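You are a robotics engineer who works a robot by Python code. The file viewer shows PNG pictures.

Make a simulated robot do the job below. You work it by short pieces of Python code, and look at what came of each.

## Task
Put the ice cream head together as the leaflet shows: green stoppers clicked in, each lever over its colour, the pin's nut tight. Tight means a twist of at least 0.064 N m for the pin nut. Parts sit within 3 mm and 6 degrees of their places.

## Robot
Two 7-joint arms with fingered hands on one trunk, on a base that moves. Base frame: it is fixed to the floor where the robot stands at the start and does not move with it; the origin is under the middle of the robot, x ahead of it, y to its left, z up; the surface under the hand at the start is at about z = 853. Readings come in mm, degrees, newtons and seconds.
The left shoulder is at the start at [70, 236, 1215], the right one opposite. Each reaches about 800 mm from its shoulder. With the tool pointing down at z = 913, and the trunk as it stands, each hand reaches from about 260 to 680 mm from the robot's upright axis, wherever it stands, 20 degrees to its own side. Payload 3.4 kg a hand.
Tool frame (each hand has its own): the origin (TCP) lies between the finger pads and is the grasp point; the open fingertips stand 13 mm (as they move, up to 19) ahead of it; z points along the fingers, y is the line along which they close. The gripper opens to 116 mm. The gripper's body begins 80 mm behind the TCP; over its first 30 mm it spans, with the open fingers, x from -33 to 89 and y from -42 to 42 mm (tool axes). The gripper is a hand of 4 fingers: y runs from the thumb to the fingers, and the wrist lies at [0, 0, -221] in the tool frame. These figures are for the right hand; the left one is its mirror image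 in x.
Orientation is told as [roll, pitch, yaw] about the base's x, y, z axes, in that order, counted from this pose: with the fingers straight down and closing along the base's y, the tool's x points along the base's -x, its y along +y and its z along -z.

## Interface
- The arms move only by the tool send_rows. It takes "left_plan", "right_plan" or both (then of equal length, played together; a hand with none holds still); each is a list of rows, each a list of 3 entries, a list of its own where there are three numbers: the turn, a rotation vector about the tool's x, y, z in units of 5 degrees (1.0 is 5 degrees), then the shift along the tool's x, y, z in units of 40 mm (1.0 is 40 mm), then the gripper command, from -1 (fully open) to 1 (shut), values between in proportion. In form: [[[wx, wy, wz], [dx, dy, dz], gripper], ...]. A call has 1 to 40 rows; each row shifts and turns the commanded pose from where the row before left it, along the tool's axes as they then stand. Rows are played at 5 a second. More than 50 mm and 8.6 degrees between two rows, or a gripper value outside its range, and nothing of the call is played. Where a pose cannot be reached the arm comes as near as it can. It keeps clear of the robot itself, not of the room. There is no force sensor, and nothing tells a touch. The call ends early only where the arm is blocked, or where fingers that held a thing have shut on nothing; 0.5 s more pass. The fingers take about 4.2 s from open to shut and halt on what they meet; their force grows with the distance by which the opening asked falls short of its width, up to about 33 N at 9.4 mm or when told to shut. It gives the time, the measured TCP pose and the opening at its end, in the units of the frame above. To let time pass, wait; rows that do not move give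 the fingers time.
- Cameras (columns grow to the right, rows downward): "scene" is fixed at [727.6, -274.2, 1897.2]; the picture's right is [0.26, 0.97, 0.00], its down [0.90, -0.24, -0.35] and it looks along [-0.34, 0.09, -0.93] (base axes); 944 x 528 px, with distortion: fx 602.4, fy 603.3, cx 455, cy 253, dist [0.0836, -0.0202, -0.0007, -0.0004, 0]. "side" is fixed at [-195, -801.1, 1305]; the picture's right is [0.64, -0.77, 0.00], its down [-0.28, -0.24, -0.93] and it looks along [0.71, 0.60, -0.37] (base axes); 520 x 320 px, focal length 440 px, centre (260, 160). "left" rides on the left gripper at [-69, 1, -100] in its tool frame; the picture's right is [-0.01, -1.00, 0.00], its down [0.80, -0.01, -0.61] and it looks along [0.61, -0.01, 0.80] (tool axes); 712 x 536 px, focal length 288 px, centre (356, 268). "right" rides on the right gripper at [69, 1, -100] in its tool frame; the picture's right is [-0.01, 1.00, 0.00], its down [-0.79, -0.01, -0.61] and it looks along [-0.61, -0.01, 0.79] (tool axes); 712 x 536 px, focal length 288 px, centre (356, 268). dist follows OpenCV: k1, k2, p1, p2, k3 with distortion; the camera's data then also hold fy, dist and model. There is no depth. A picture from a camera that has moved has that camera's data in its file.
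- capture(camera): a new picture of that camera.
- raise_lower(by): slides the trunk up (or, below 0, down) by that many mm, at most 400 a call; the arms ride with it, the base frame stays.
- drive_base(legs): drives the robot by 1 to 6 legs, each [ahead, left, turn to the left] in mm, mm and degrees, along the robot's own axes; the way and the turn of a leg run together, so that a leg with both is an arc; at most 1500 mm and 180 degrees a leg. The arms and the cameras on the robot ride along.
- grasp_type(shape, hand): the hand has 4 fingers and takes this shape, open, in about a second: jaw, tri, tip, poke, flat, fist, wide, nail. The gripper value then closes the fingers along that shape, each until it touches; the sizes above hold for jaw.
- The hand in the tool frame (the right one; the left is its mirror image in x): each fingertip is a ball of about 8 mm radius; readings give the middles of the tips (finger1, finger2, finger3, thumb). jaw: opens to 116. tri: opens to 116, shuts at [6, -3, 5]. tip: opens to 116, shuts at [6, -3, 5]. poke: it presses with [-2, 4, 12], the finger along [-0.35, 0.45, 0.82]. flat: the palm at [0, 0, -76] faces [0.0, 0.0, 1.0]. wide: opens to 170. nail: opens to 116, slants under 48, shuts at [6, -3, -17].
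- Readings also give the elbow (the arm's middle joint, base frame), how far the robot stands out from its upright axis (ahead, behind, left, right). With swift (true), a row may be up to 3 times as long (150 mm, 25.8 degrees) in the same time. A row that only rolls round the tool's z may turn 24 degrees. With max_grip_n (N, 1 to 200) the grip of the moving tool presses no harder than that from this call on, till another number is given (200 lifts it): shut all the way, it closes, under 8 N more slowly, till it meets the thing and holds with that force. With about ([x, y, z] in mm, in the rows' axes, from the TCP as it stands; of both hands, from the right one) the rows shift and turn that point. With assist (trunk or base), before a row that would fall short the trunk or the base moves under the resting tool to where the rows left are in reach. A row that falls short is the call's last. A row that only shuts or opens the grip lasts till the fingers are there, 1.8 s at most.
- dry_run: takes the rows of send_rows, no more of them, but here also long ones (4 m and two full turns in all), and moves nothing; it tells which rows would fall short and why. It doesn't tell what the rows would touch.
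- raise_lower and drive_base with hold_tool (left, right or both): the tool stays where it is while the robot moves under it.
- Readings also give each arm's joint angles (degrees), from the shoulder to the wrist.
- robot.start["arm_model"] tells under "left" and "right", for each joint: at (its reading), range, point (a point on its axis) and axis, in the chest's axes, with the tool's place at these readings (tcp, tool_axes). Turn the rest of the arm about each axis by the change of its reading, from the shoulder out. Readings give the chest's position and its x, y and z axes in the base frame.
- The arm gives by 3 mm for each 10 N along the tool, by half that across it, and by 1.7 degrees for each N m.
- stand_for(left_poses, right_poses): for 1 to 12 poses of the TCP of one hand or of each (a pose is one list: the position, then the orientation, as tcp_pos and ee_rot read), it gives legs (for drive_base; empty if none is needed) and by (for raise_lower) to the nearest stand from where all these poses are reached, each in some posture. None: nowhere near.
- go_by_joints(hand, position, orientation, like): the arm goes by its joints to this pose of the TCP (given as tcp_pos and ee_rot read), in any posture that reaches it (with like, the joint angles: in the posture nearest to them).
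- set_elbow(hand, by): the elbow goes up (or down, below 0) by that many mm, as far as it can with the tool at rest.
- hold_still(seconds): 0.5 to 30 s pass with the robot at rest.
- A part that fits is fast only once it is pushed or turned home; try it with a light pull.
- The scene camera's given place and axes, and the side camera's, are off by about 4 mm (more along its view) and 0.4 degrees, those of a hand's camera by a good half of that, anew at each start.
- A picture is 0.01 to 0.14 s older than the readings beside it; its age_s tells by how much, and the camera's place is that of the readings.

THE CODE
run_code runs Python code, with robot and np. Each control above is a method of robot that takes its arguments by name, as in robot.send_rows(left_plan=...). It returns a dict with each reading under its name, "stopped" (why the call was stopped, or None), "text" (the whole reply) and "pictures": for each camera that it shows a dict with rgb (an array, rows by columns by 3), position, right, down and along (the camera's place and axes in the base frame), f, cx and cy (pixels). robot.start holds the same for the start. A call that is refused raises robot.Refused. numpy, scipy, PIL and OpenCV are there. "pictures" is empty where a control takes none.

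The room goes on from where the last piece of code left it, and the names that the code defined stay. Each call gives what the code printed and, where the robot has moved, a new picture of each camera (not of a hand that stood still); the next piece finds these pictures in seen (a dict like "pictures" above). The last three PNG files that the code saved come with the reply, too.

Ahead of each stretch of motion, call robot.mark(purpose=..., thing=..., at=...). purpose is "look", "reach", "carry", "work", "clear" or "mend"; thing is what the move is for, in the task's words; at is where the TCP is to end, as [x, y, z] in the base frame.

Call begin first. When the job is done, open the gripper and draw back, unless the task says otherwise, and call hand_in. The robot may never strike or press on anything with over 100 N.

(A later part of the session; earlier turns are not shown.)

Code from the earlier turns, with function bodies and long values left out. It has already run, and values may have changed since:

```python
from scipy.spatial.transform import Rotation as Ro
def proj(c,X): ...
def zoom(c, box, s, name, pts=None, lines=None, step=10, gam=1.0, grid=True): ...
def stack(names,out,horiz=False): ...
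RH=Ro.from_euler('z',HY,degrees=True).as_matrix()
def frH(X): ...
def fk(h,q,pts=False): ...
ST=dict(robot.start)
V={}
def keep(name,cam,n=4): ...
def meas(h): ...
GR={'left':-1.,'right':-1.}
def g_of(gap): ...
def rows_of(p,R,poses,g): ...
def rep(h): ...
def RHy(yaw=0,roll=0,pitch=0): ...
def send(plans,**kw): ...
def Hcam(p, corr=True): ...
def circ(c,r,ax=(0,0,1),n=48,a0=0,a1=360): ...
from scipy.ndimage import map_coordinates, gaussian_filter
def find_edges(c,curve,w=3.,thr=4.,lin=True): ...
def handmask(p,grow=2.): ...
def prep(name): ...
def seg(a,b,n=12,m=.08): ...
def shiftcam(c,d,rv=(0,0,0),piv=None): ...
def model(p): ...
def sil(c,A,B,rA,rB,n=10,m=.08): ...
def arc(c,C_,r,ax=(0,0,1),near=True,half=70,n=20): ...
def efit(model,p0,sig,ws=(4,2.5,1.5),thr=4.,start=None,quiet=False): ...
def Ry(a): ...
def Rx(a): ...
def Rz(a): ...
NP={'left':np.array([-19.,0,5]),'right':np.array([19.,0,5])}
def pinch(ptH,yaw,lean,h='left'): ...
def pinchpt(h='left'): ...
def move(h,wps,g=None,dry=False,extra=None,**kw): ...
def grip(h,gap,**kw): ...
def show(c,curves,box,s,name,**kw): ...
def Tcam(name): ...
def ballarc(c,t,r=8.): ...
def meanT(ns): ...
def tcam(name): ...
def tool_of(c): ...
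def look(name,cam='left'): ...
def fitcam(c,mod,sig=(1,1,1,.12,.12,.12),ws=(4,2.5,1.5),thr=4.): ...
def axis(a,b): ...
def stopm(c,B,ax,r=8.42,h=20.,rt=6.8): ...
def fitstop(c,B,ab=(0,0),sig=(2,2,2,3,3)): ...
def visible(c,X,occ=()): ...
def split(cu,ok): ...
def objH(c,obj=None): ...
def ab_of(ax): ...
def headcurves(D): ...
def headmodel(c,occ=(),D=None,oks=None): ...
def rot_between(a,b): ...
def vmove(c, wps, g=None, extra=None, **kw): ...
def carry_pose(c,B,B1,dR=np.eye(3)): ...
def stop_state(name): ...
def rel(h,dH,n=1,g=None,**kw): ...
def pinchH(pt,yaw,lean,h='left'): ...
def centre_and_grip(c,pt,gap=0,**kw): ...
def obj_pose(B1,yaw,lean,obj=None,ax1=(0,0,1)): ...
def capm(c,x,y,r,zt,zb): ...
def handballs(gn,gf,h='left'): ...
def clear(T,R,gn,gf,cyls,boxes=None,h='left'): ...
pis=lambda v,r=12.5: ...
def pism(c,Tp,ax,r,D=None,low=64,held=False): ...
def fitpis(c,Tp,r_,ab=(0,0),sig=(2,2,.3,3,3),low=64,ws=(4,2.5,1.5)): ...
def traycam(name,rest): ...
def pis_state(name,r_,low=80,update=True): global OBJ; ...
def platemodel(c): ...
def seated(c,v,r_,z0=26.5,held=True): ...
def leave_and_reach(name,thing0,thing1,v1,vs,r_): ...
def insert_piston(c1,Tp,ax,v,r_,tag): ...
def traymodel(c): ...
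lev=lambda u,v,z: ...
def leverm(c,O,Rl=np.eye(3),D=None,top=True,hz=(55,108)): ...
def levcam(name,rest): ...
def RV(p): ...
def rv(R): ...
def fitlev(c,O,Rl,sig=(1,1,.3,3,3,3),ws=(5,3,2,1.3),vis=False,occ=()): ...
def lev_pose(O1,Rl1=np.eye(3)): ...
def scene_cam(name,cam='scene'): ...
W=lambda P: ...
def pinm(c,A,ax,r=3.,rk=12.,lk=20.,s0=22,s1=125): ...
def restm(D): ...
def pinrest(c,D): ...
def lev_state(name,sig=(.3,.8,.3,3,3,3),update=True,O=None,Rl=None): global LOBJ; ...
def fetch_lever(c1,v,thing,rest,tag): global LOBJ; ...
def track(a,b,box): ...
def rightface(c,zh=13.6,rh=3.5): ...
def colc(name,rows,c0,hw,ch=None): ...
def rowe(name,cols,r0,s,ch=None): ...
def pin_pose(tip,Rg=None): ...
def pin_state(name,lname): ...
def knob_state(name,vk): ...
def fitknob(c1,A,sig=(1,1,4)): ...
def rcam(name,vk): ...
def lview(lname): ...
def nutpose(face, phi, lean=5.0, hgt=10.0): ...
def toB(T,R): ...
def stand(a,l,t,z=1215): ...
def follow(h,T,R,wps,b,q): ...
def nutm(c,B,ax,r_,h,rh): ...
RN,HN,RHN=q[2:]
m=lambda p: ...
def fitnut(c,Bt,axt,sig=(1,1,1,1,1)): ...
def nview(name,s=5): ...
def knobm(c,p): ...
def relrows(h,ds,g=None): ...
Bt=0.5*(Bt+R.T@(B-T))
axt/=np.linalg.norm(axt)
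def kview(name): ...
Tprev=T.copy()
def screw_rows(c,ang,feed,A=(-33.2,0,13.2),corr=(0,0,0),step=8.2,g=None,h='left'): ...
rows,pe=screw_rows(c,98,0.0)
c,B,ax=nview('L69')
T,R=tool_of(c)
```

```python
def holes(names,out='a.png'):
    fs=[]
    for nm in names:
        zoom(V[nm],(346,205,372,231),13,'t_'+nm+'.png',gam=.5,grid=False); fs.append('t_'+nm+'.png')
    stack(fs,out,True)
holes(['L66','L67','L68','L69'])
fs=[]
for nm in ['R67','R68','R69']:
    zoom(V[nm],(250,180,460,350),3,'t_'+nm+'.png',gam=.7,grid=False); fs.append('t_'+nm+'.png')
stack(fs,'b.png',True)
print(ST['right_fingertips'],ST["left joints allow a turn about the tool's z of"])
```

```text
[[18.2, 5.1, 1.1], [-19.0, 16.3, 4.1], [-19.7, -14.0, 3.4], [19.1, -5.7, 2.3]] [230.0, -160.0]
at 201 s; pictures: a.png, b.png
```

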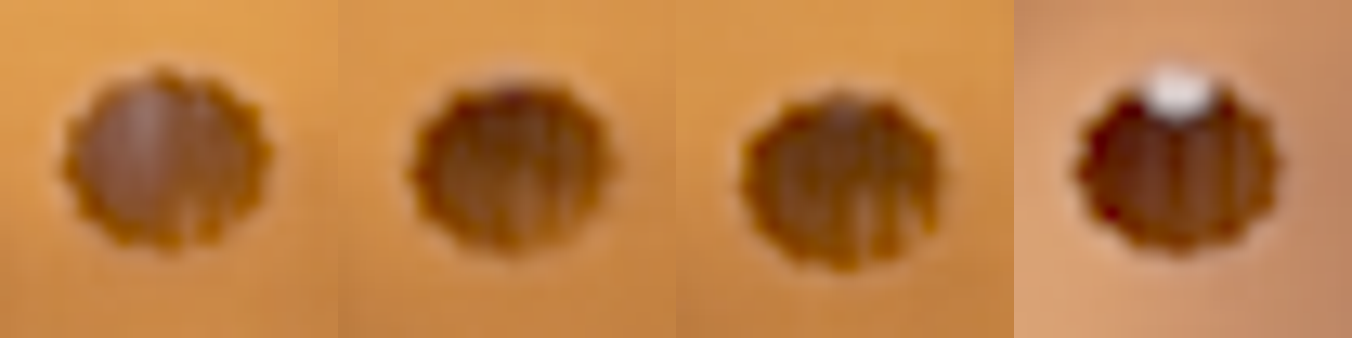

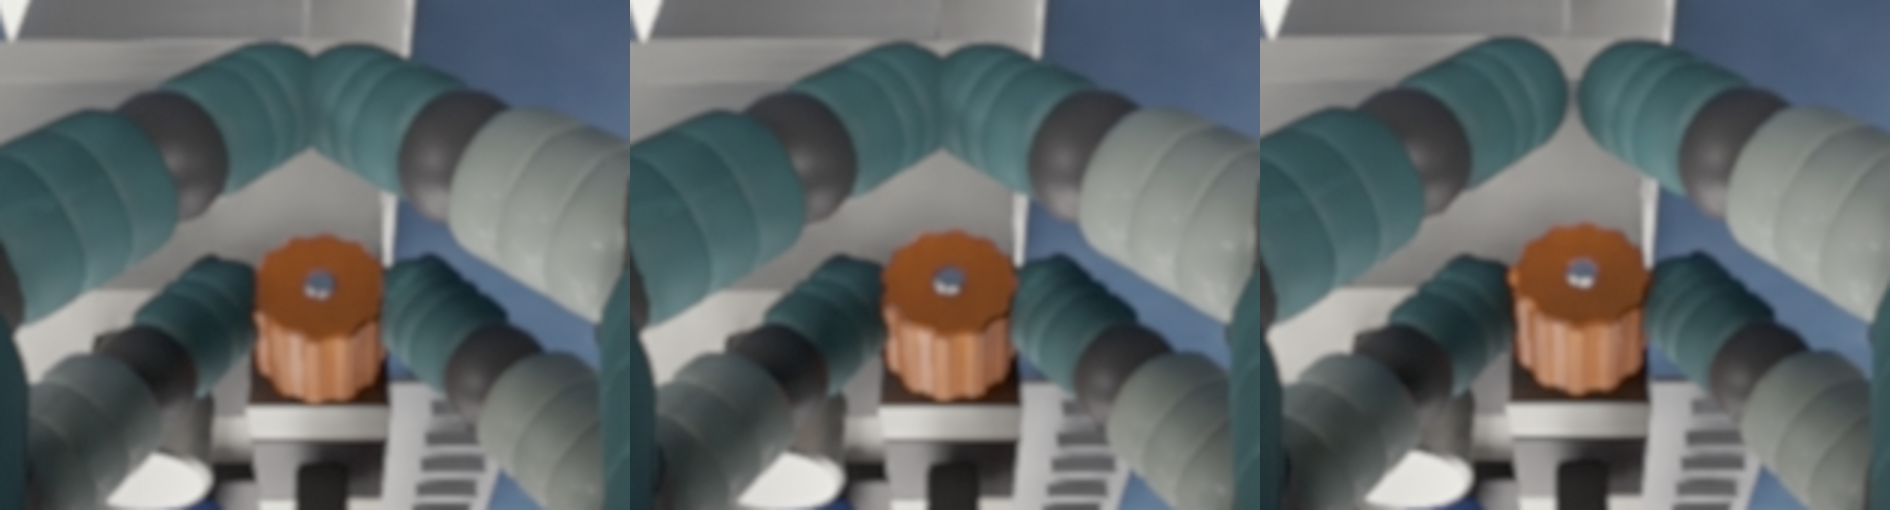

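```python
r=robot.capture(camera='right'); print(r['text'])
cr=kview('R70')
zoom(V['R70'],(200,160,520,400),3,'a.png',gam=.7,grid=False)
print(track('R69','R70',(343,266,367,308)),track('R69','R70',(330,316,380,335)))
```

```text
taken
  fit n 69 med|r| 0.24 px sd [0.3  0.36 0.21 0.09 0.06 0.09]
  cam shift [-1.78 -0.83  1.46 -0.02 -0.    0.03]
  tool [ -32.94 -109.81   13.94] [ -0.15 -13.14  90.1 ]
  knob u,v [-33.17 -79.68]
(array([-0.75,  0.5 ]), 0.99) (array([0., 0.]), 1.0)
at 203 s; pictures: b.png, a.png
```

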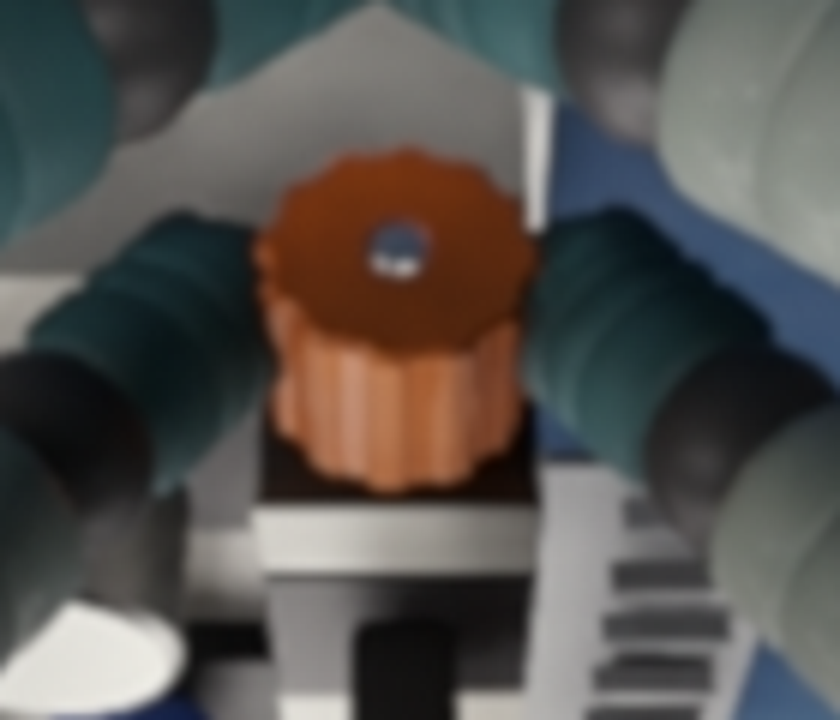

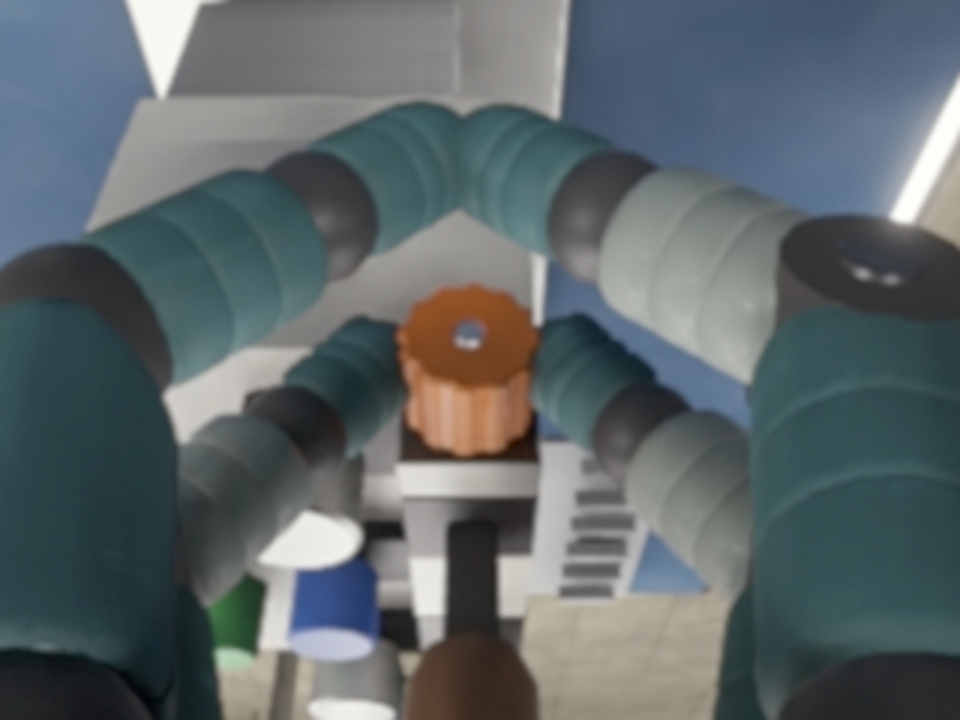

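```python
rows,pe=screw_rows(c,105,-0.3,A=(-32.7,0,13.6),corr=(-.3,0,-.3))
robot.mark(purpose='work',thing="the pin's nut (screw it on)",at=frH(pe[0]).round(0).tolist())
send({'left':rows}); print(ST['stopped'])
c,B,ax=nview('L71'); T,R=tool_of(c); print('tool',T)
cr=kview('R71')
print(track('R70','R71',(343,266,367,308)),track('R70','R71',(330,316,380,335)))
holes(['L68','L69','L71'],'c.png')
```

```text
left t 206.0 H [-39.16  96.38  30.81] rpyH [-102.    66.7  -13.6] gap 11.0 tips [[-19.2, 16.1, 4.3], [18.6, 6.3, 3.6], [19.5, -5.5, 4.2], [-18.5, -14.7, 4.1]] q [76.7, 114.3, -128.7, 118.7, 14.5, 64.5, -80.5] chest [-0.6, -59.5, 1214.0]
None
  fit n 18 med|r| 0.19 px sd [0.44 0.21 0.43 0.19 0.17 0.19]
  cam shift [-1.08  0.74 -1.    0.02 -0.06 -0.04]
  fit n 115 med|r| 0.46 px sd [0.16 0.38 0.21 0.58 0.55]
  nut [-32.4   79.97  12.28] [-0.004, 1.0, 0.001] change [ 0.28 -0.18  0.19  0.54 -0.36] in tool [-19.55   0.01  14.31] [0.095, 0.013, -0.995]
tool [-39.28  96.02  29.07]
  fit n 70 med|r| 0.21 px sd [0.3  0.35 0.2  0.09 0.06 0.09]
  cam shift [-1.75 -0.82  1.44 -0.02 -0.01  0.03]
  tool [ -32.81 -109.79   13.93] [ -0.15 -13.14  90.1 ]
  knob u,v [-33.54 -80.23]
(array([ 0.75, -0.75]), 0.99) (array([0.12, 0.  ]), 1.0)
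at 207 s; pictures: scene, left, side, a.png, b.png, c.png
```

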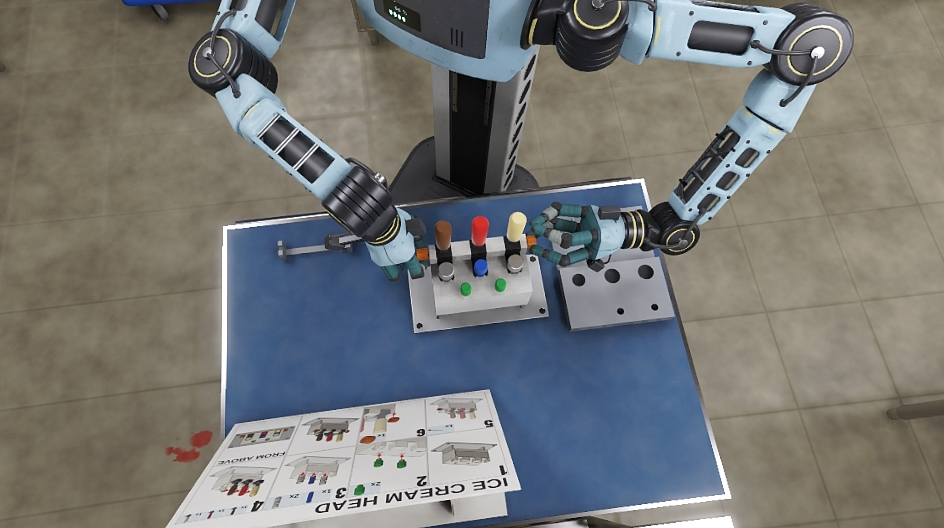

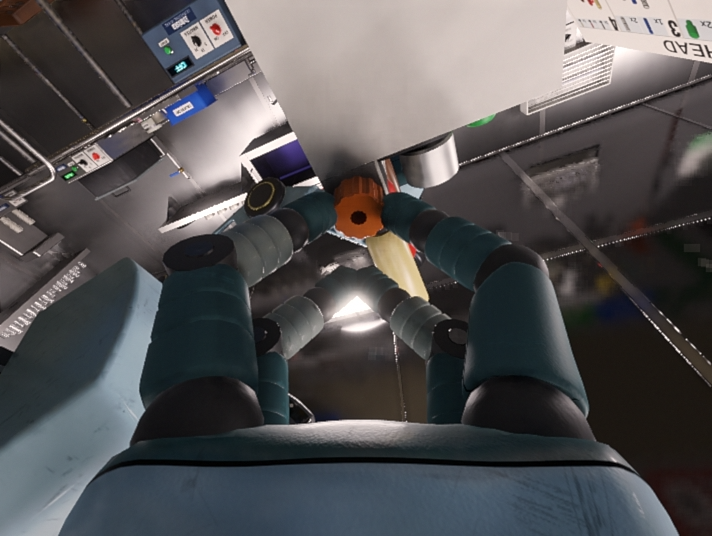

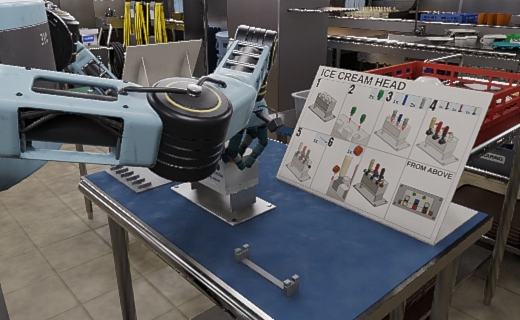

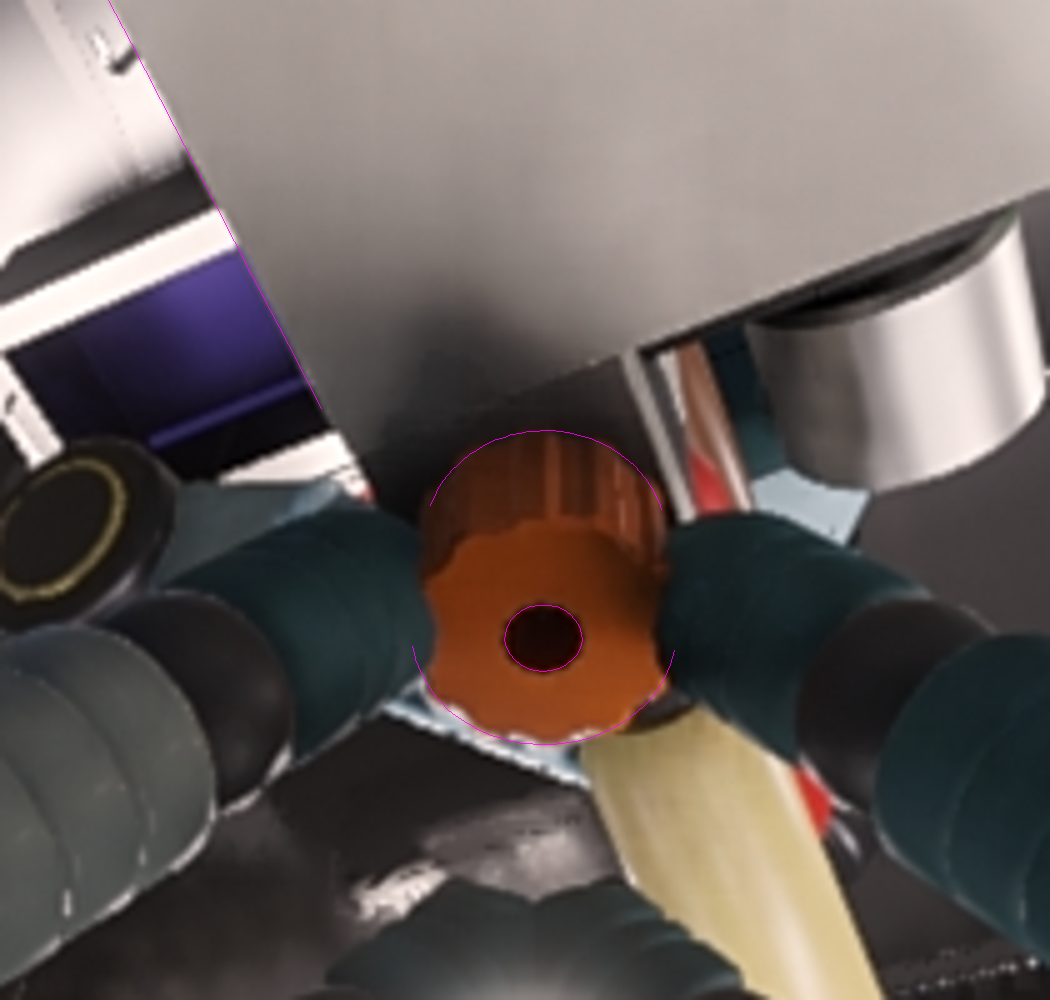

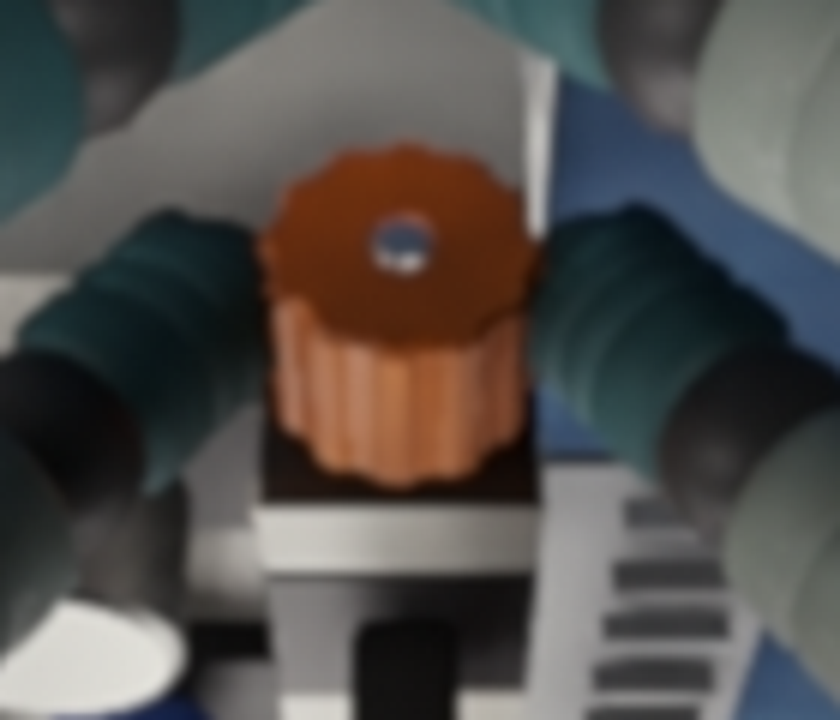

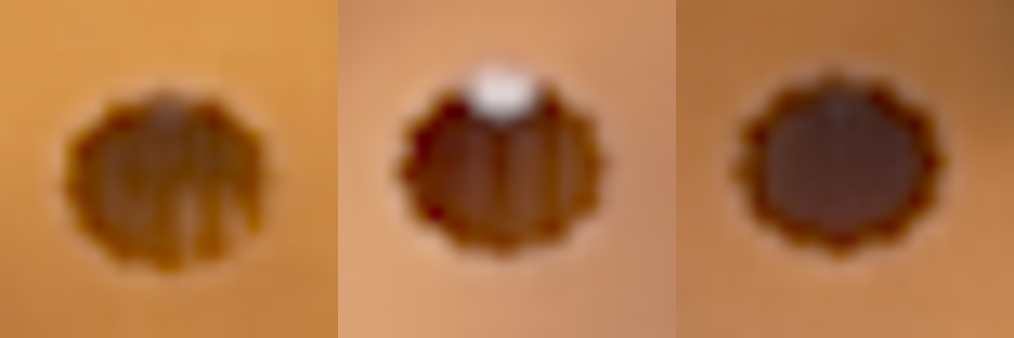

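```python
print(ST["left joints allow a turn about the tool's z of"],[j['range'] for j in robot.start['arm_model']['left']['joints']] if 'joints' in robot.start['arm_model']['left'] else robot.start['arm_model']['left'].keys())
rows,pe=screw_rows(c,107,-1.5,A=(-32.6,0,12.6),corr=(-.4,0,.6))
print(robot.dry_run(left_plan=rows)['text'])
robot.mark(purpose='work',thing="the pin's nut (screw it on)",at=frH(pe[0]).round(0).tolist())
send({'left':rows}); print(ST['stopped'],ST['right_fingertips'],ST["left joints allow a turn about the tool's z of"])
c,B,ax=nview('L72'); T,R=tool_of(c); print('tool',T)
cr=kview('R72')
print(track('R71','R72',(343,266,367,308)),track('R71','R72',(330,316,380,335)))
holes(['L68','L69','L71','L72'],'c.png')
```

```text
[130.0, -270.0] dict_keys(['at', 'range', 'point', 'axis', 'slides', 'tcp', 'tool_axes'])
every row is in reach
left fingertips at the last pose, as now bent (base frame): [[427.0, -54.0, 980.0], [393.0, -46.0, 963.0], [386.0, -45.0, 972.0], [408.0, -52.0, 1004.0]]
left t 212.1 H [-45.4   97.75   1.41] rpyH [-85.1 -39.7  -7.1] gap 10.9 tips [[-19.2, 16.1, 4.3], [18.6, 6.3, 3.6], [19.5, -5.5, 4.2], [-18.5, -14.7, 4.1]] q [97.9, 126.2, -138.9, 119.4, -11.2, 59.0, -166.8] chest [-0.7, -59.5, 1214.2]
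None [[18.2, 5.1, 1.1], [-19.1, 16.9, 5.5], [-19.3, -14.4, 3.5], [19.2, -4.8, 2.0]] [30.0, -360.0]
  fit n 116 med|r| 0.26 px sd [0.29 0.17 0.18 0.07 0.11 0.09]
  cam shift [ 0.16 -0.43 -0.85 -0.12 -0.06 -0.07]
  fit n 116 med|r| 0.38 px sd [0.19 0.36 0.15 0.56 0.55]
  nut [-31.88  81.59  13.38] [0.015, 1.0, 0.006] change [-0.43 -0.44  0.02  0.28  0.54] in tool [-19.33   0.06  14.59] [0.079, 0.009, -0.997]
tool [-45.64  97.95   1.98]
  fit n 68 med|r| 0.17 px sd [0.28 0.35 0.18 0.09 0.06 0.09]
  cam shift [-0.51 -0.59  0.86 -0.03  0.01 -0.02]
  tool [ -32.8  -109.36   13.71] [ -0.18 -13.18  90.13]
  knob u,v [-33.24 -78.32]
(array([-0.62,  2.  ]), 0.97) (array([ 0.12, -0.12]), 1.0)
at 213 s; pictures: scene, left, side, a.png, b.png, c.png
```

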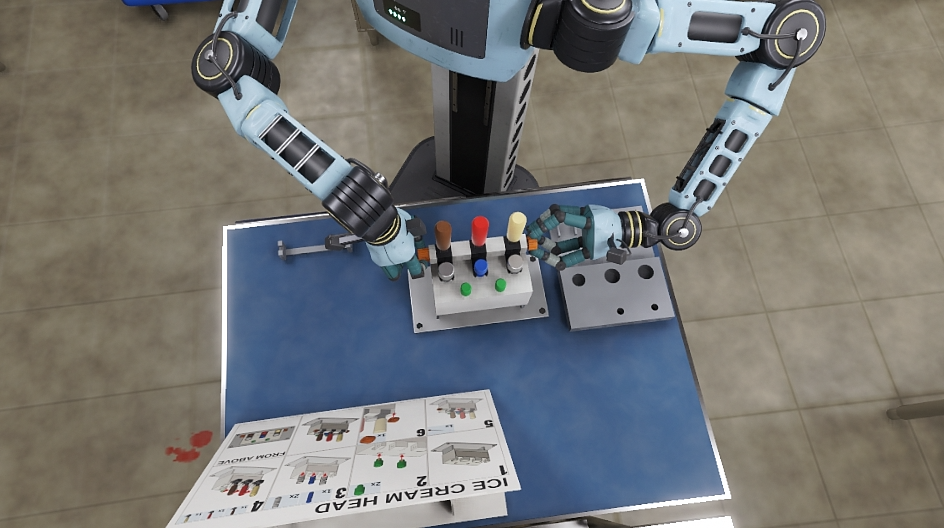

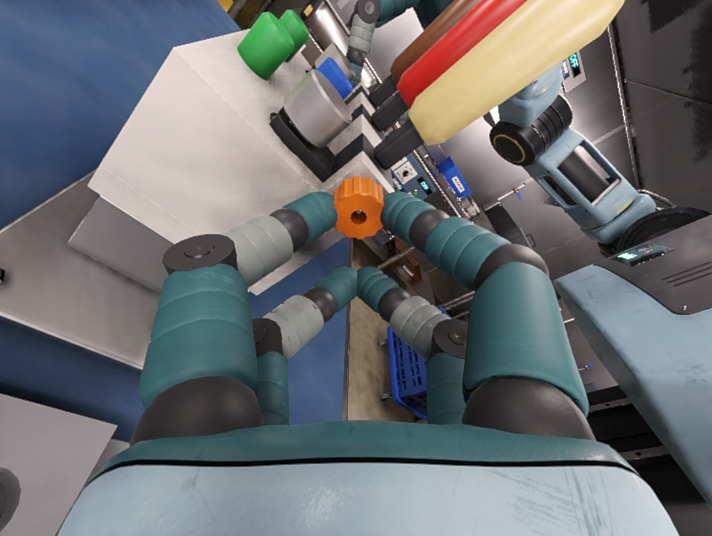

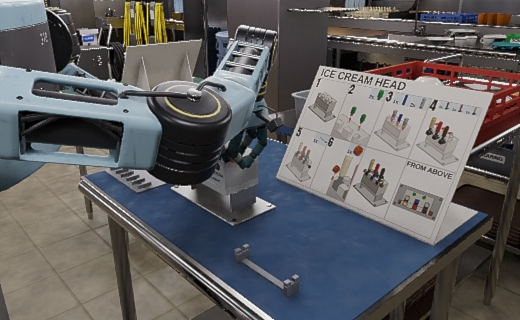

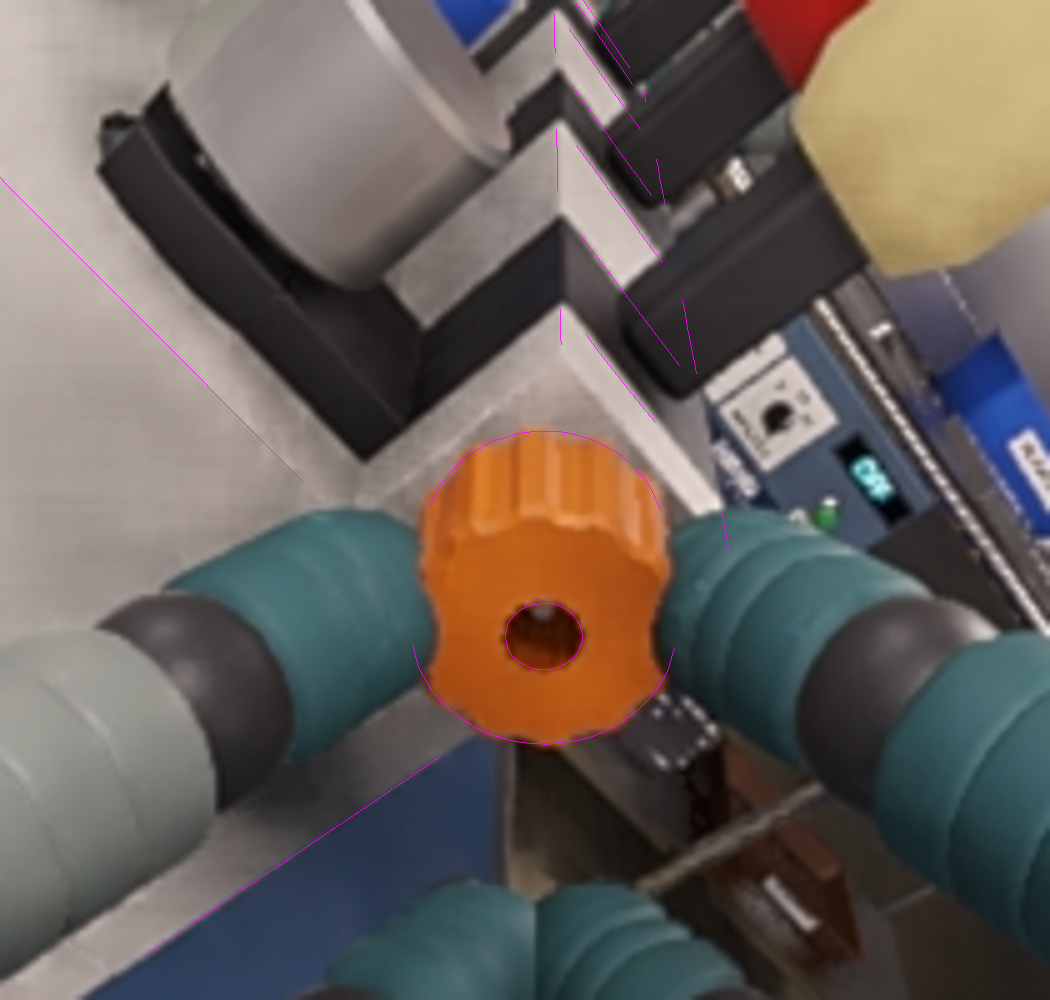

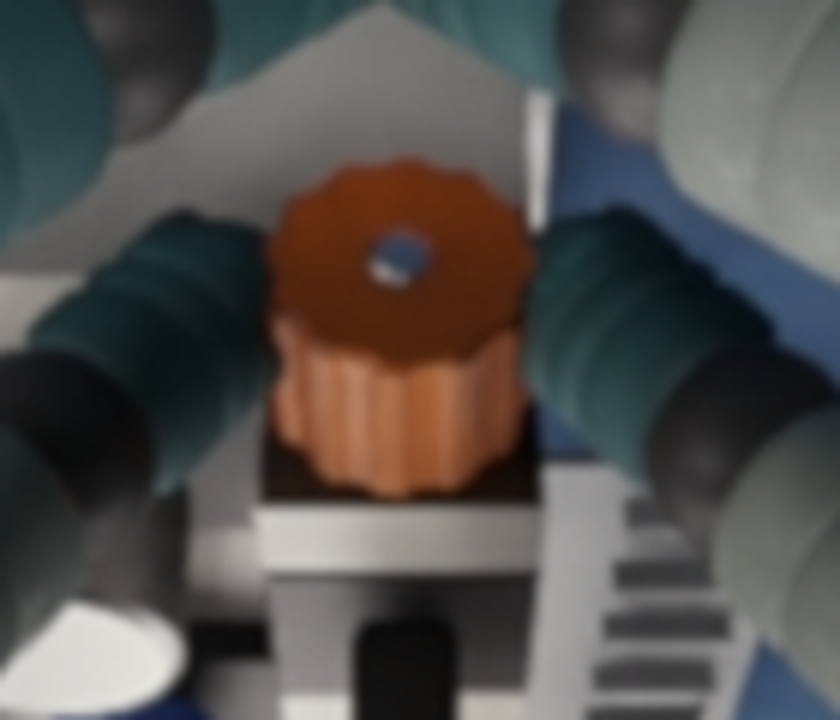

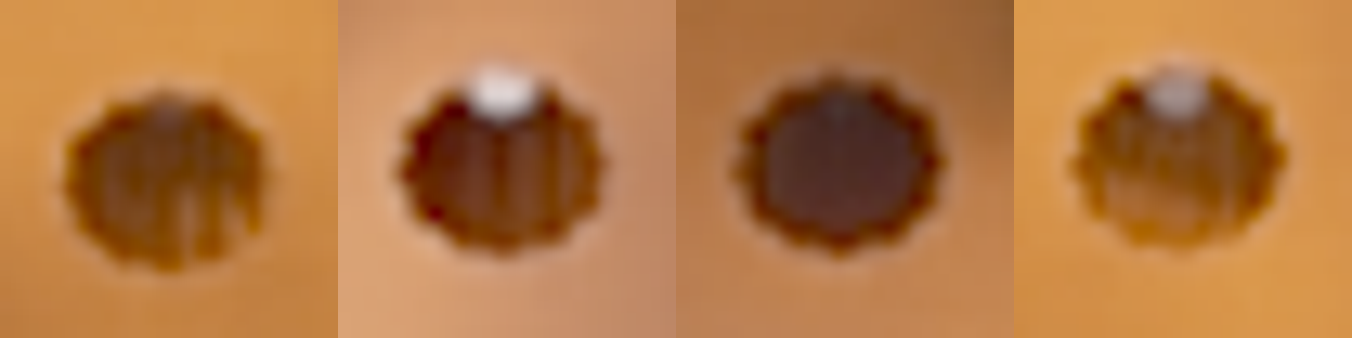

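```python
go=g_of(36)
rows,pe=screw_rows(c,-330,0.0,A=(-31.9,0,13.4),corr=(-.8,0,-.1),step=8.5,g=go)
rows=[[[0,0,0],[0,0,0],go]]+rows; print(len(rows))
t=robot.dry_run(left_plan=rows)['text']; print(t)
if t.startswith('every row'):
    robot.mark(purpose='work',thing="the pin's nut (new bite for the next turn)",at=frH(pe[0]).round(0).tolist())
    send({'left':rows}); print(ST['stopped'],ST['right_fingertips'],ST["left joints allow a turn about the tool's z of"])
    c,B,ax=nview('L73'); T,R=tool_of(c); print('tool',T,'pinch',T+R@NP['left'])
    cr=kview('R73')
    print(track('R72','R73',(343,266,367,308)),track('R72','R73',(330,316,380,335)))
```

```text
40
every row is in reach
left fingertips at the last pose, as now bent (base frame): [[431.0, -56.0, 987.0], [409.0, -49.0, 955.0], [399.0, -48.0, 959.0], [402.0, -52.0, 998.0]]
left t 224.3 H [-39.43  97.66  -2.69] rpyH [-74.7 -69.  -15.7] gap 36.6 tips [[-18.5, 26.6, 4.3], [18.8, 26.5, 4.0], [18.0, -25.7, 4.1], [-18.7, -26.3, 4.8]] q [29.4, 109.1, -93.3, 120.4, 30.0, 60.8, 127.1] chest [-0.5, -59.7, 1215.0]
None [[18.5, 6.8, 3.4], [-19.4, 16.8, 4.8], [-19.3, -15.6, 5.0], [18.3, -8.0, 2.8]] [360.0, -50.0]
  fit n 84 med|r| 0.17 px sd [0.29 0.22 0.29 0.12 0.09 0.08]
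  cam shift [-0.26  0.83 -0.96  0.1  -0.21 -0.11]
  fit n 118 med|r| 0.33 px sd [0.11 0.32 0.18 0.49 0.54]
  nut [-32.7   81.04  12.67] [0.01, 1.0, -0.003] change [ 0.18  0.49 -1.28  0.94 -0.5 ] in tool [-18.42   0.96  13.75] [0.097, 0.02, -0.995]
tool [-39.54  96.51  -2.92] pinch [-32.44  89.69  14.09]
  fit n 70 med|r| 0.17 px sd [0.28 0.35 0.19 0.09 0.06 0.09]
  cam shift [-0.47 -0.7   0.87 -0.04  0.02 -0.02]
  tool [ -32.89 -109.81   13.9 ] [ -0.15 -13.17  90.14]
  knob u,v [-33.25 -78.3 ]
(array([-0.62,  0.38]), 0.98) (array([-0.25,  0.12]), 1.0)
at 225 s; pictures: scene, left, side, a.png, b.png
```

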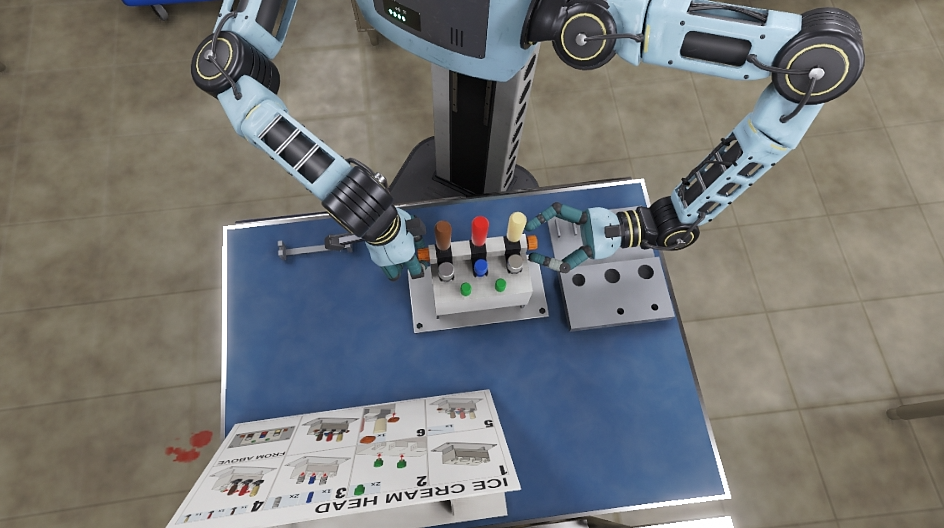

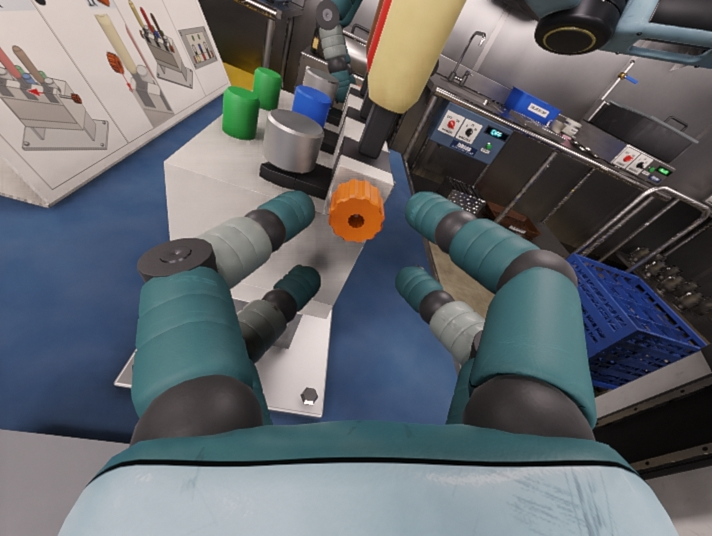

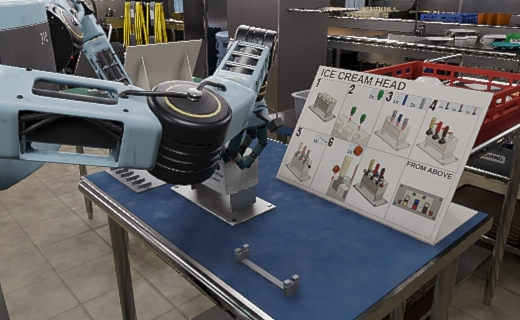

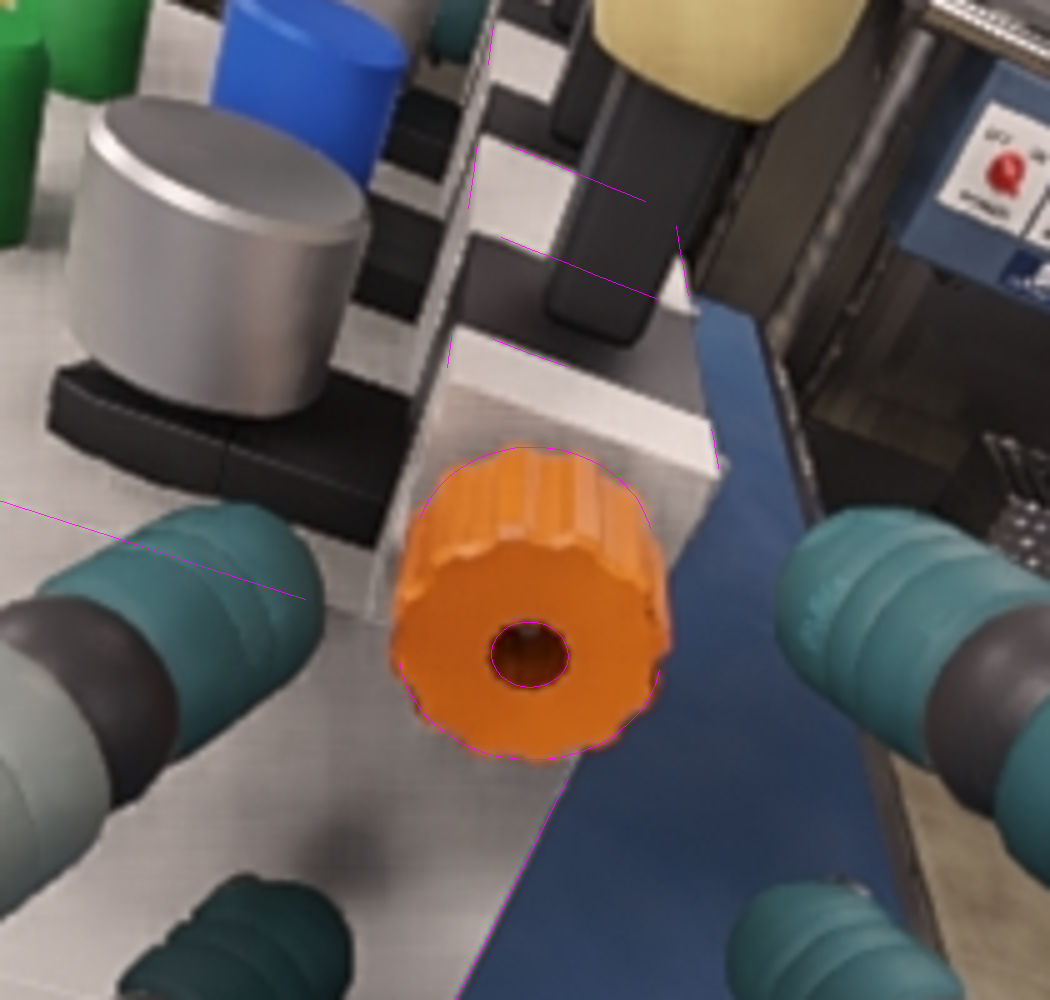

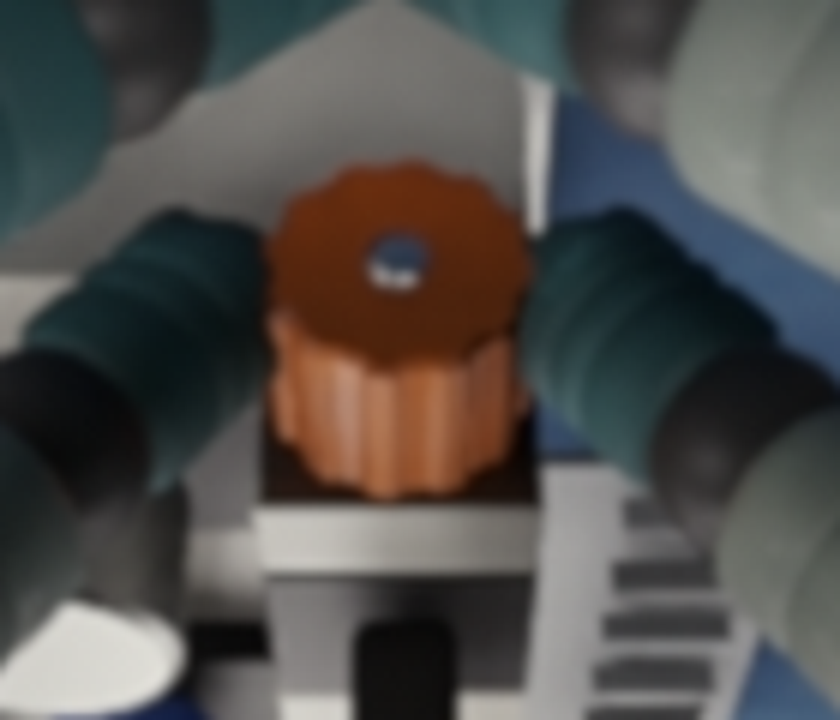

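```python
def phase(c,C,ax,r,lo,hi):
    cc=dict(c); cc['mask']=None; ax=np.array(ax,float)
    e1=c['position']-C; e1-=ax*(e1@ax); e1/=-np.linalg.norm(e1); e2=np.cross(-ax,e1)   # 0 = far side; positive = clockwise seen from the hand
    th=np.radians(np.arange(lo,hi,1.5)); rr=np.arange(r-2,r+2.01,.1)
    im=c['rgb'].astype(float); o=(im[...,0]-im[...,2])/(im.sum(2)+30)
    X=C+rr[None,:,None]*(np.cos(th)[:,None,None]*e1+np.sin(th)[:,None,None]*e2)
    qq=proj(c,X.reshape(-1,3)).reshape(len(th),len(rr),2)
    pr=np.stack([map_coordinates(im[...,k],[qq[...,1]-.5,qq[...,0]-.5],order=1) for k in range(3)],-1)
    a=pr[:,:5].mean(1)[:,None]; b=pr[:,-4:].mean(1)[:,None]
    f=np.clip(((pr-b)*(a-b)).sum(2)/(((a-b)**2).sum(2)+1),0,1); rad=rr[0]+f.sum(1)*.1
    A=np.c_[np.cos(12*th),np.sin(12*th),np.ones(len(th)),th,th**2]; k=np.linalg.lstsq(A,rad,rcond=None)[0]
    return round(np.degrees(np.arctan2(k[1],k[0]))/12,1),round(np.hypot(k[0],k[1]),2)
import io,contextlib
def nphase(name):
    c0=prep(name)
    with contextlib.redirect_stdout(io.StringIO()): B,ax=fitnut(c0,Bt,axt)
    return phase(c0,B+HN*ax,ax,RN,-60,60)
def kphase(name):
    cr=prep(name); cr['mask']=None
    T,R=tool_of(cr); C0=T+R@KT
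    km=lambda p:[(cr,arc(cr,C0+[p[0],p[1],0],10.7,[0,-1,0],near=False,half=80,n=40))]
    pk=efit(km,[0,0],[2,2],ws=(3,2),quiet=True)
    return phase(cr,C0+[pk[0],pk[1],0],[0,-1,0],10.7,-60,60)
Tr,Rr=tool_of(cr); KT=Rr.T@(np.array([-33.25,-96.3,13.3])-Tr)
for nm in ['L64','L65','L66','L67','L68','L69','L71','L72','L73']: print(nm,nphase(nm))
for nm in ['R66','R67','R68','R69','R70','R71','R72','R73']: print(nm,kphase(nm))
```

```text
L64 (np.float64(-5.1), np.float64(0.33))
L65 (np.float64(-4.9), np.float64(0.33))
L66 (np.float64(-3.9), np.float64(0.28))
L67 (np.float64(0.2), np.float64(0.28))
L68 (np.float64(-1.4), np.float64(0.31))
L69 (np.float64(-2.7), np.float64(0.33))
L71 (np.float64(-3.6), np.float64(0.38))
L72 (np.float64(-4.4), np.float64(0.36))
L73 (np.float64(-8.8), np.float64(0.26))
R66 (np.float64(5.5), np.float64(0.13))
R67 (np.float64(4.2), np.float64(0.17))
R68 (np.float64(5.2), np.float64(0.2))
R69 (np.float64(2.7), np.float64(0.17))
R70 (np.float64(4.9), np.float64(0.2))
R71 (np.float64(1.1), np.float64(0.19))
R72 (np.float64(3.4), np.float64(0.23))
R73 (np.float64(6.6), np.float64(0.18))
at 225 s; pictures: none, as the robot has not moved
```

```python
def quiet(f,*a,**k):
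    with contextlib.redirect_stdout(io.StringIO()): return f(*a,**k)
def own_rows(ang,feed,step=8.4,g=None):
    # turn about the nut's axis as it lies in the hand
    n=int(np.ceil(abs(ang)/step)); ps=[]
    for i in range(1,n+1):
        Q=Ro.from_rotvec(np.radians(ang*i/n)*-AXT).as_matrix(); ps.append((BT-Q@BT-AXT*feed*i/n,Q))
    return rows_of(np.zeros(3),np.eye(3),ps,GR['left'] if g is None else g)
wrap=lambda x:(x+15)%30-15
cnt=74
def check():
    global c,B,ax,cr,cnt,T,R
    c,B,ax=quiet(nview,'L%d'%cnt); cr=kview('R%d'%cnt); T,R=tool_of(c)
    a,b=nphase('L%d'%cnt),kphase('R%d'%cnt); print(cnt,'nut',B,ax.round(3).tolist(),'in tool',R.T@(B-T),'phase nut',a,'knob',b,ST['stopped']); cnt+=1; return a[0],b[0]
d=R@np.array([0.9,0.65,0]); 
cs=dict(c); cs['position']=c['position']+d
rows,pe=screw_rows(cs,110,0.2,A=(-32.8,0,12.9),step=8.5,g=1.)
rows=[[[0,0,0],[0.9/40,0.65/40,0],GR['left']],[[0,0,0],[0,0,0],1.]]+rows
robot.mark(purpose='work',thing="the pin's nut (screw it on)",at=frH(pe[0]).round(0).tolist())
send({'left':rows}); a,b=check()
for k in range(2):
    if abs(wrap(a+7))>4.5 or abs(wrap(b-4.5))>4.5 or ST['stopped']: break
    rows,pe=screw_rows(c,110,0.2,A=(B[0],0,B[2]),corr=(.6*(-32.8-B[0]),0,.6*(13.1-B[2])),step=8.5)
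    if not robot.dry_run(left_plan=rows)['text'].startswith('every row'): print('not in reach'); break
    robot.mark(purpose='work',thing="the pin's nut (screw it on)",at=frH(pe[0]).round(0).tolist())
    send({'left':rows}); a,b=check()
```

```text
left t 230.7 H [-14.68  96.71  13.91] rpyH [  90.9   -0.1 -174.2] gap 11.3 tips [[-19.3, 15.7, 3.7], [18.7, 6.4, 4.2], [19.6, -4.1, 4.2], [-19.2, -14.8, 3.6]] q [49.7, 108.9, -110.6, 119.4, 33.1, 61.9, 16.9] chest [-0.4, -59.7, 1215.5]
  fit n 69 med|r| 0.15 px sd [0.28 0.35 0.19 0.09 0.06 0.08]
  cam shift [-0.92 -1.59  1.52 -0.06  0.03 -0.01]
  tool [ -32.96 -110.1    13.91] [ -0.19 -13.21  90.1 ]
  knob u,v [-33.42 -78.34]
74 nut [-32.82  80.47  13.87] [-0.004, 1.0, -0.012] in tool [-18.73   0.67  14.01] phase nut (np.float64(-12.8), np.float64(0.24)) knob (np.float64(2.5), np.float64(0.21)) None
at 231 s; pictures: scene, left, side, a.png, b.png
```

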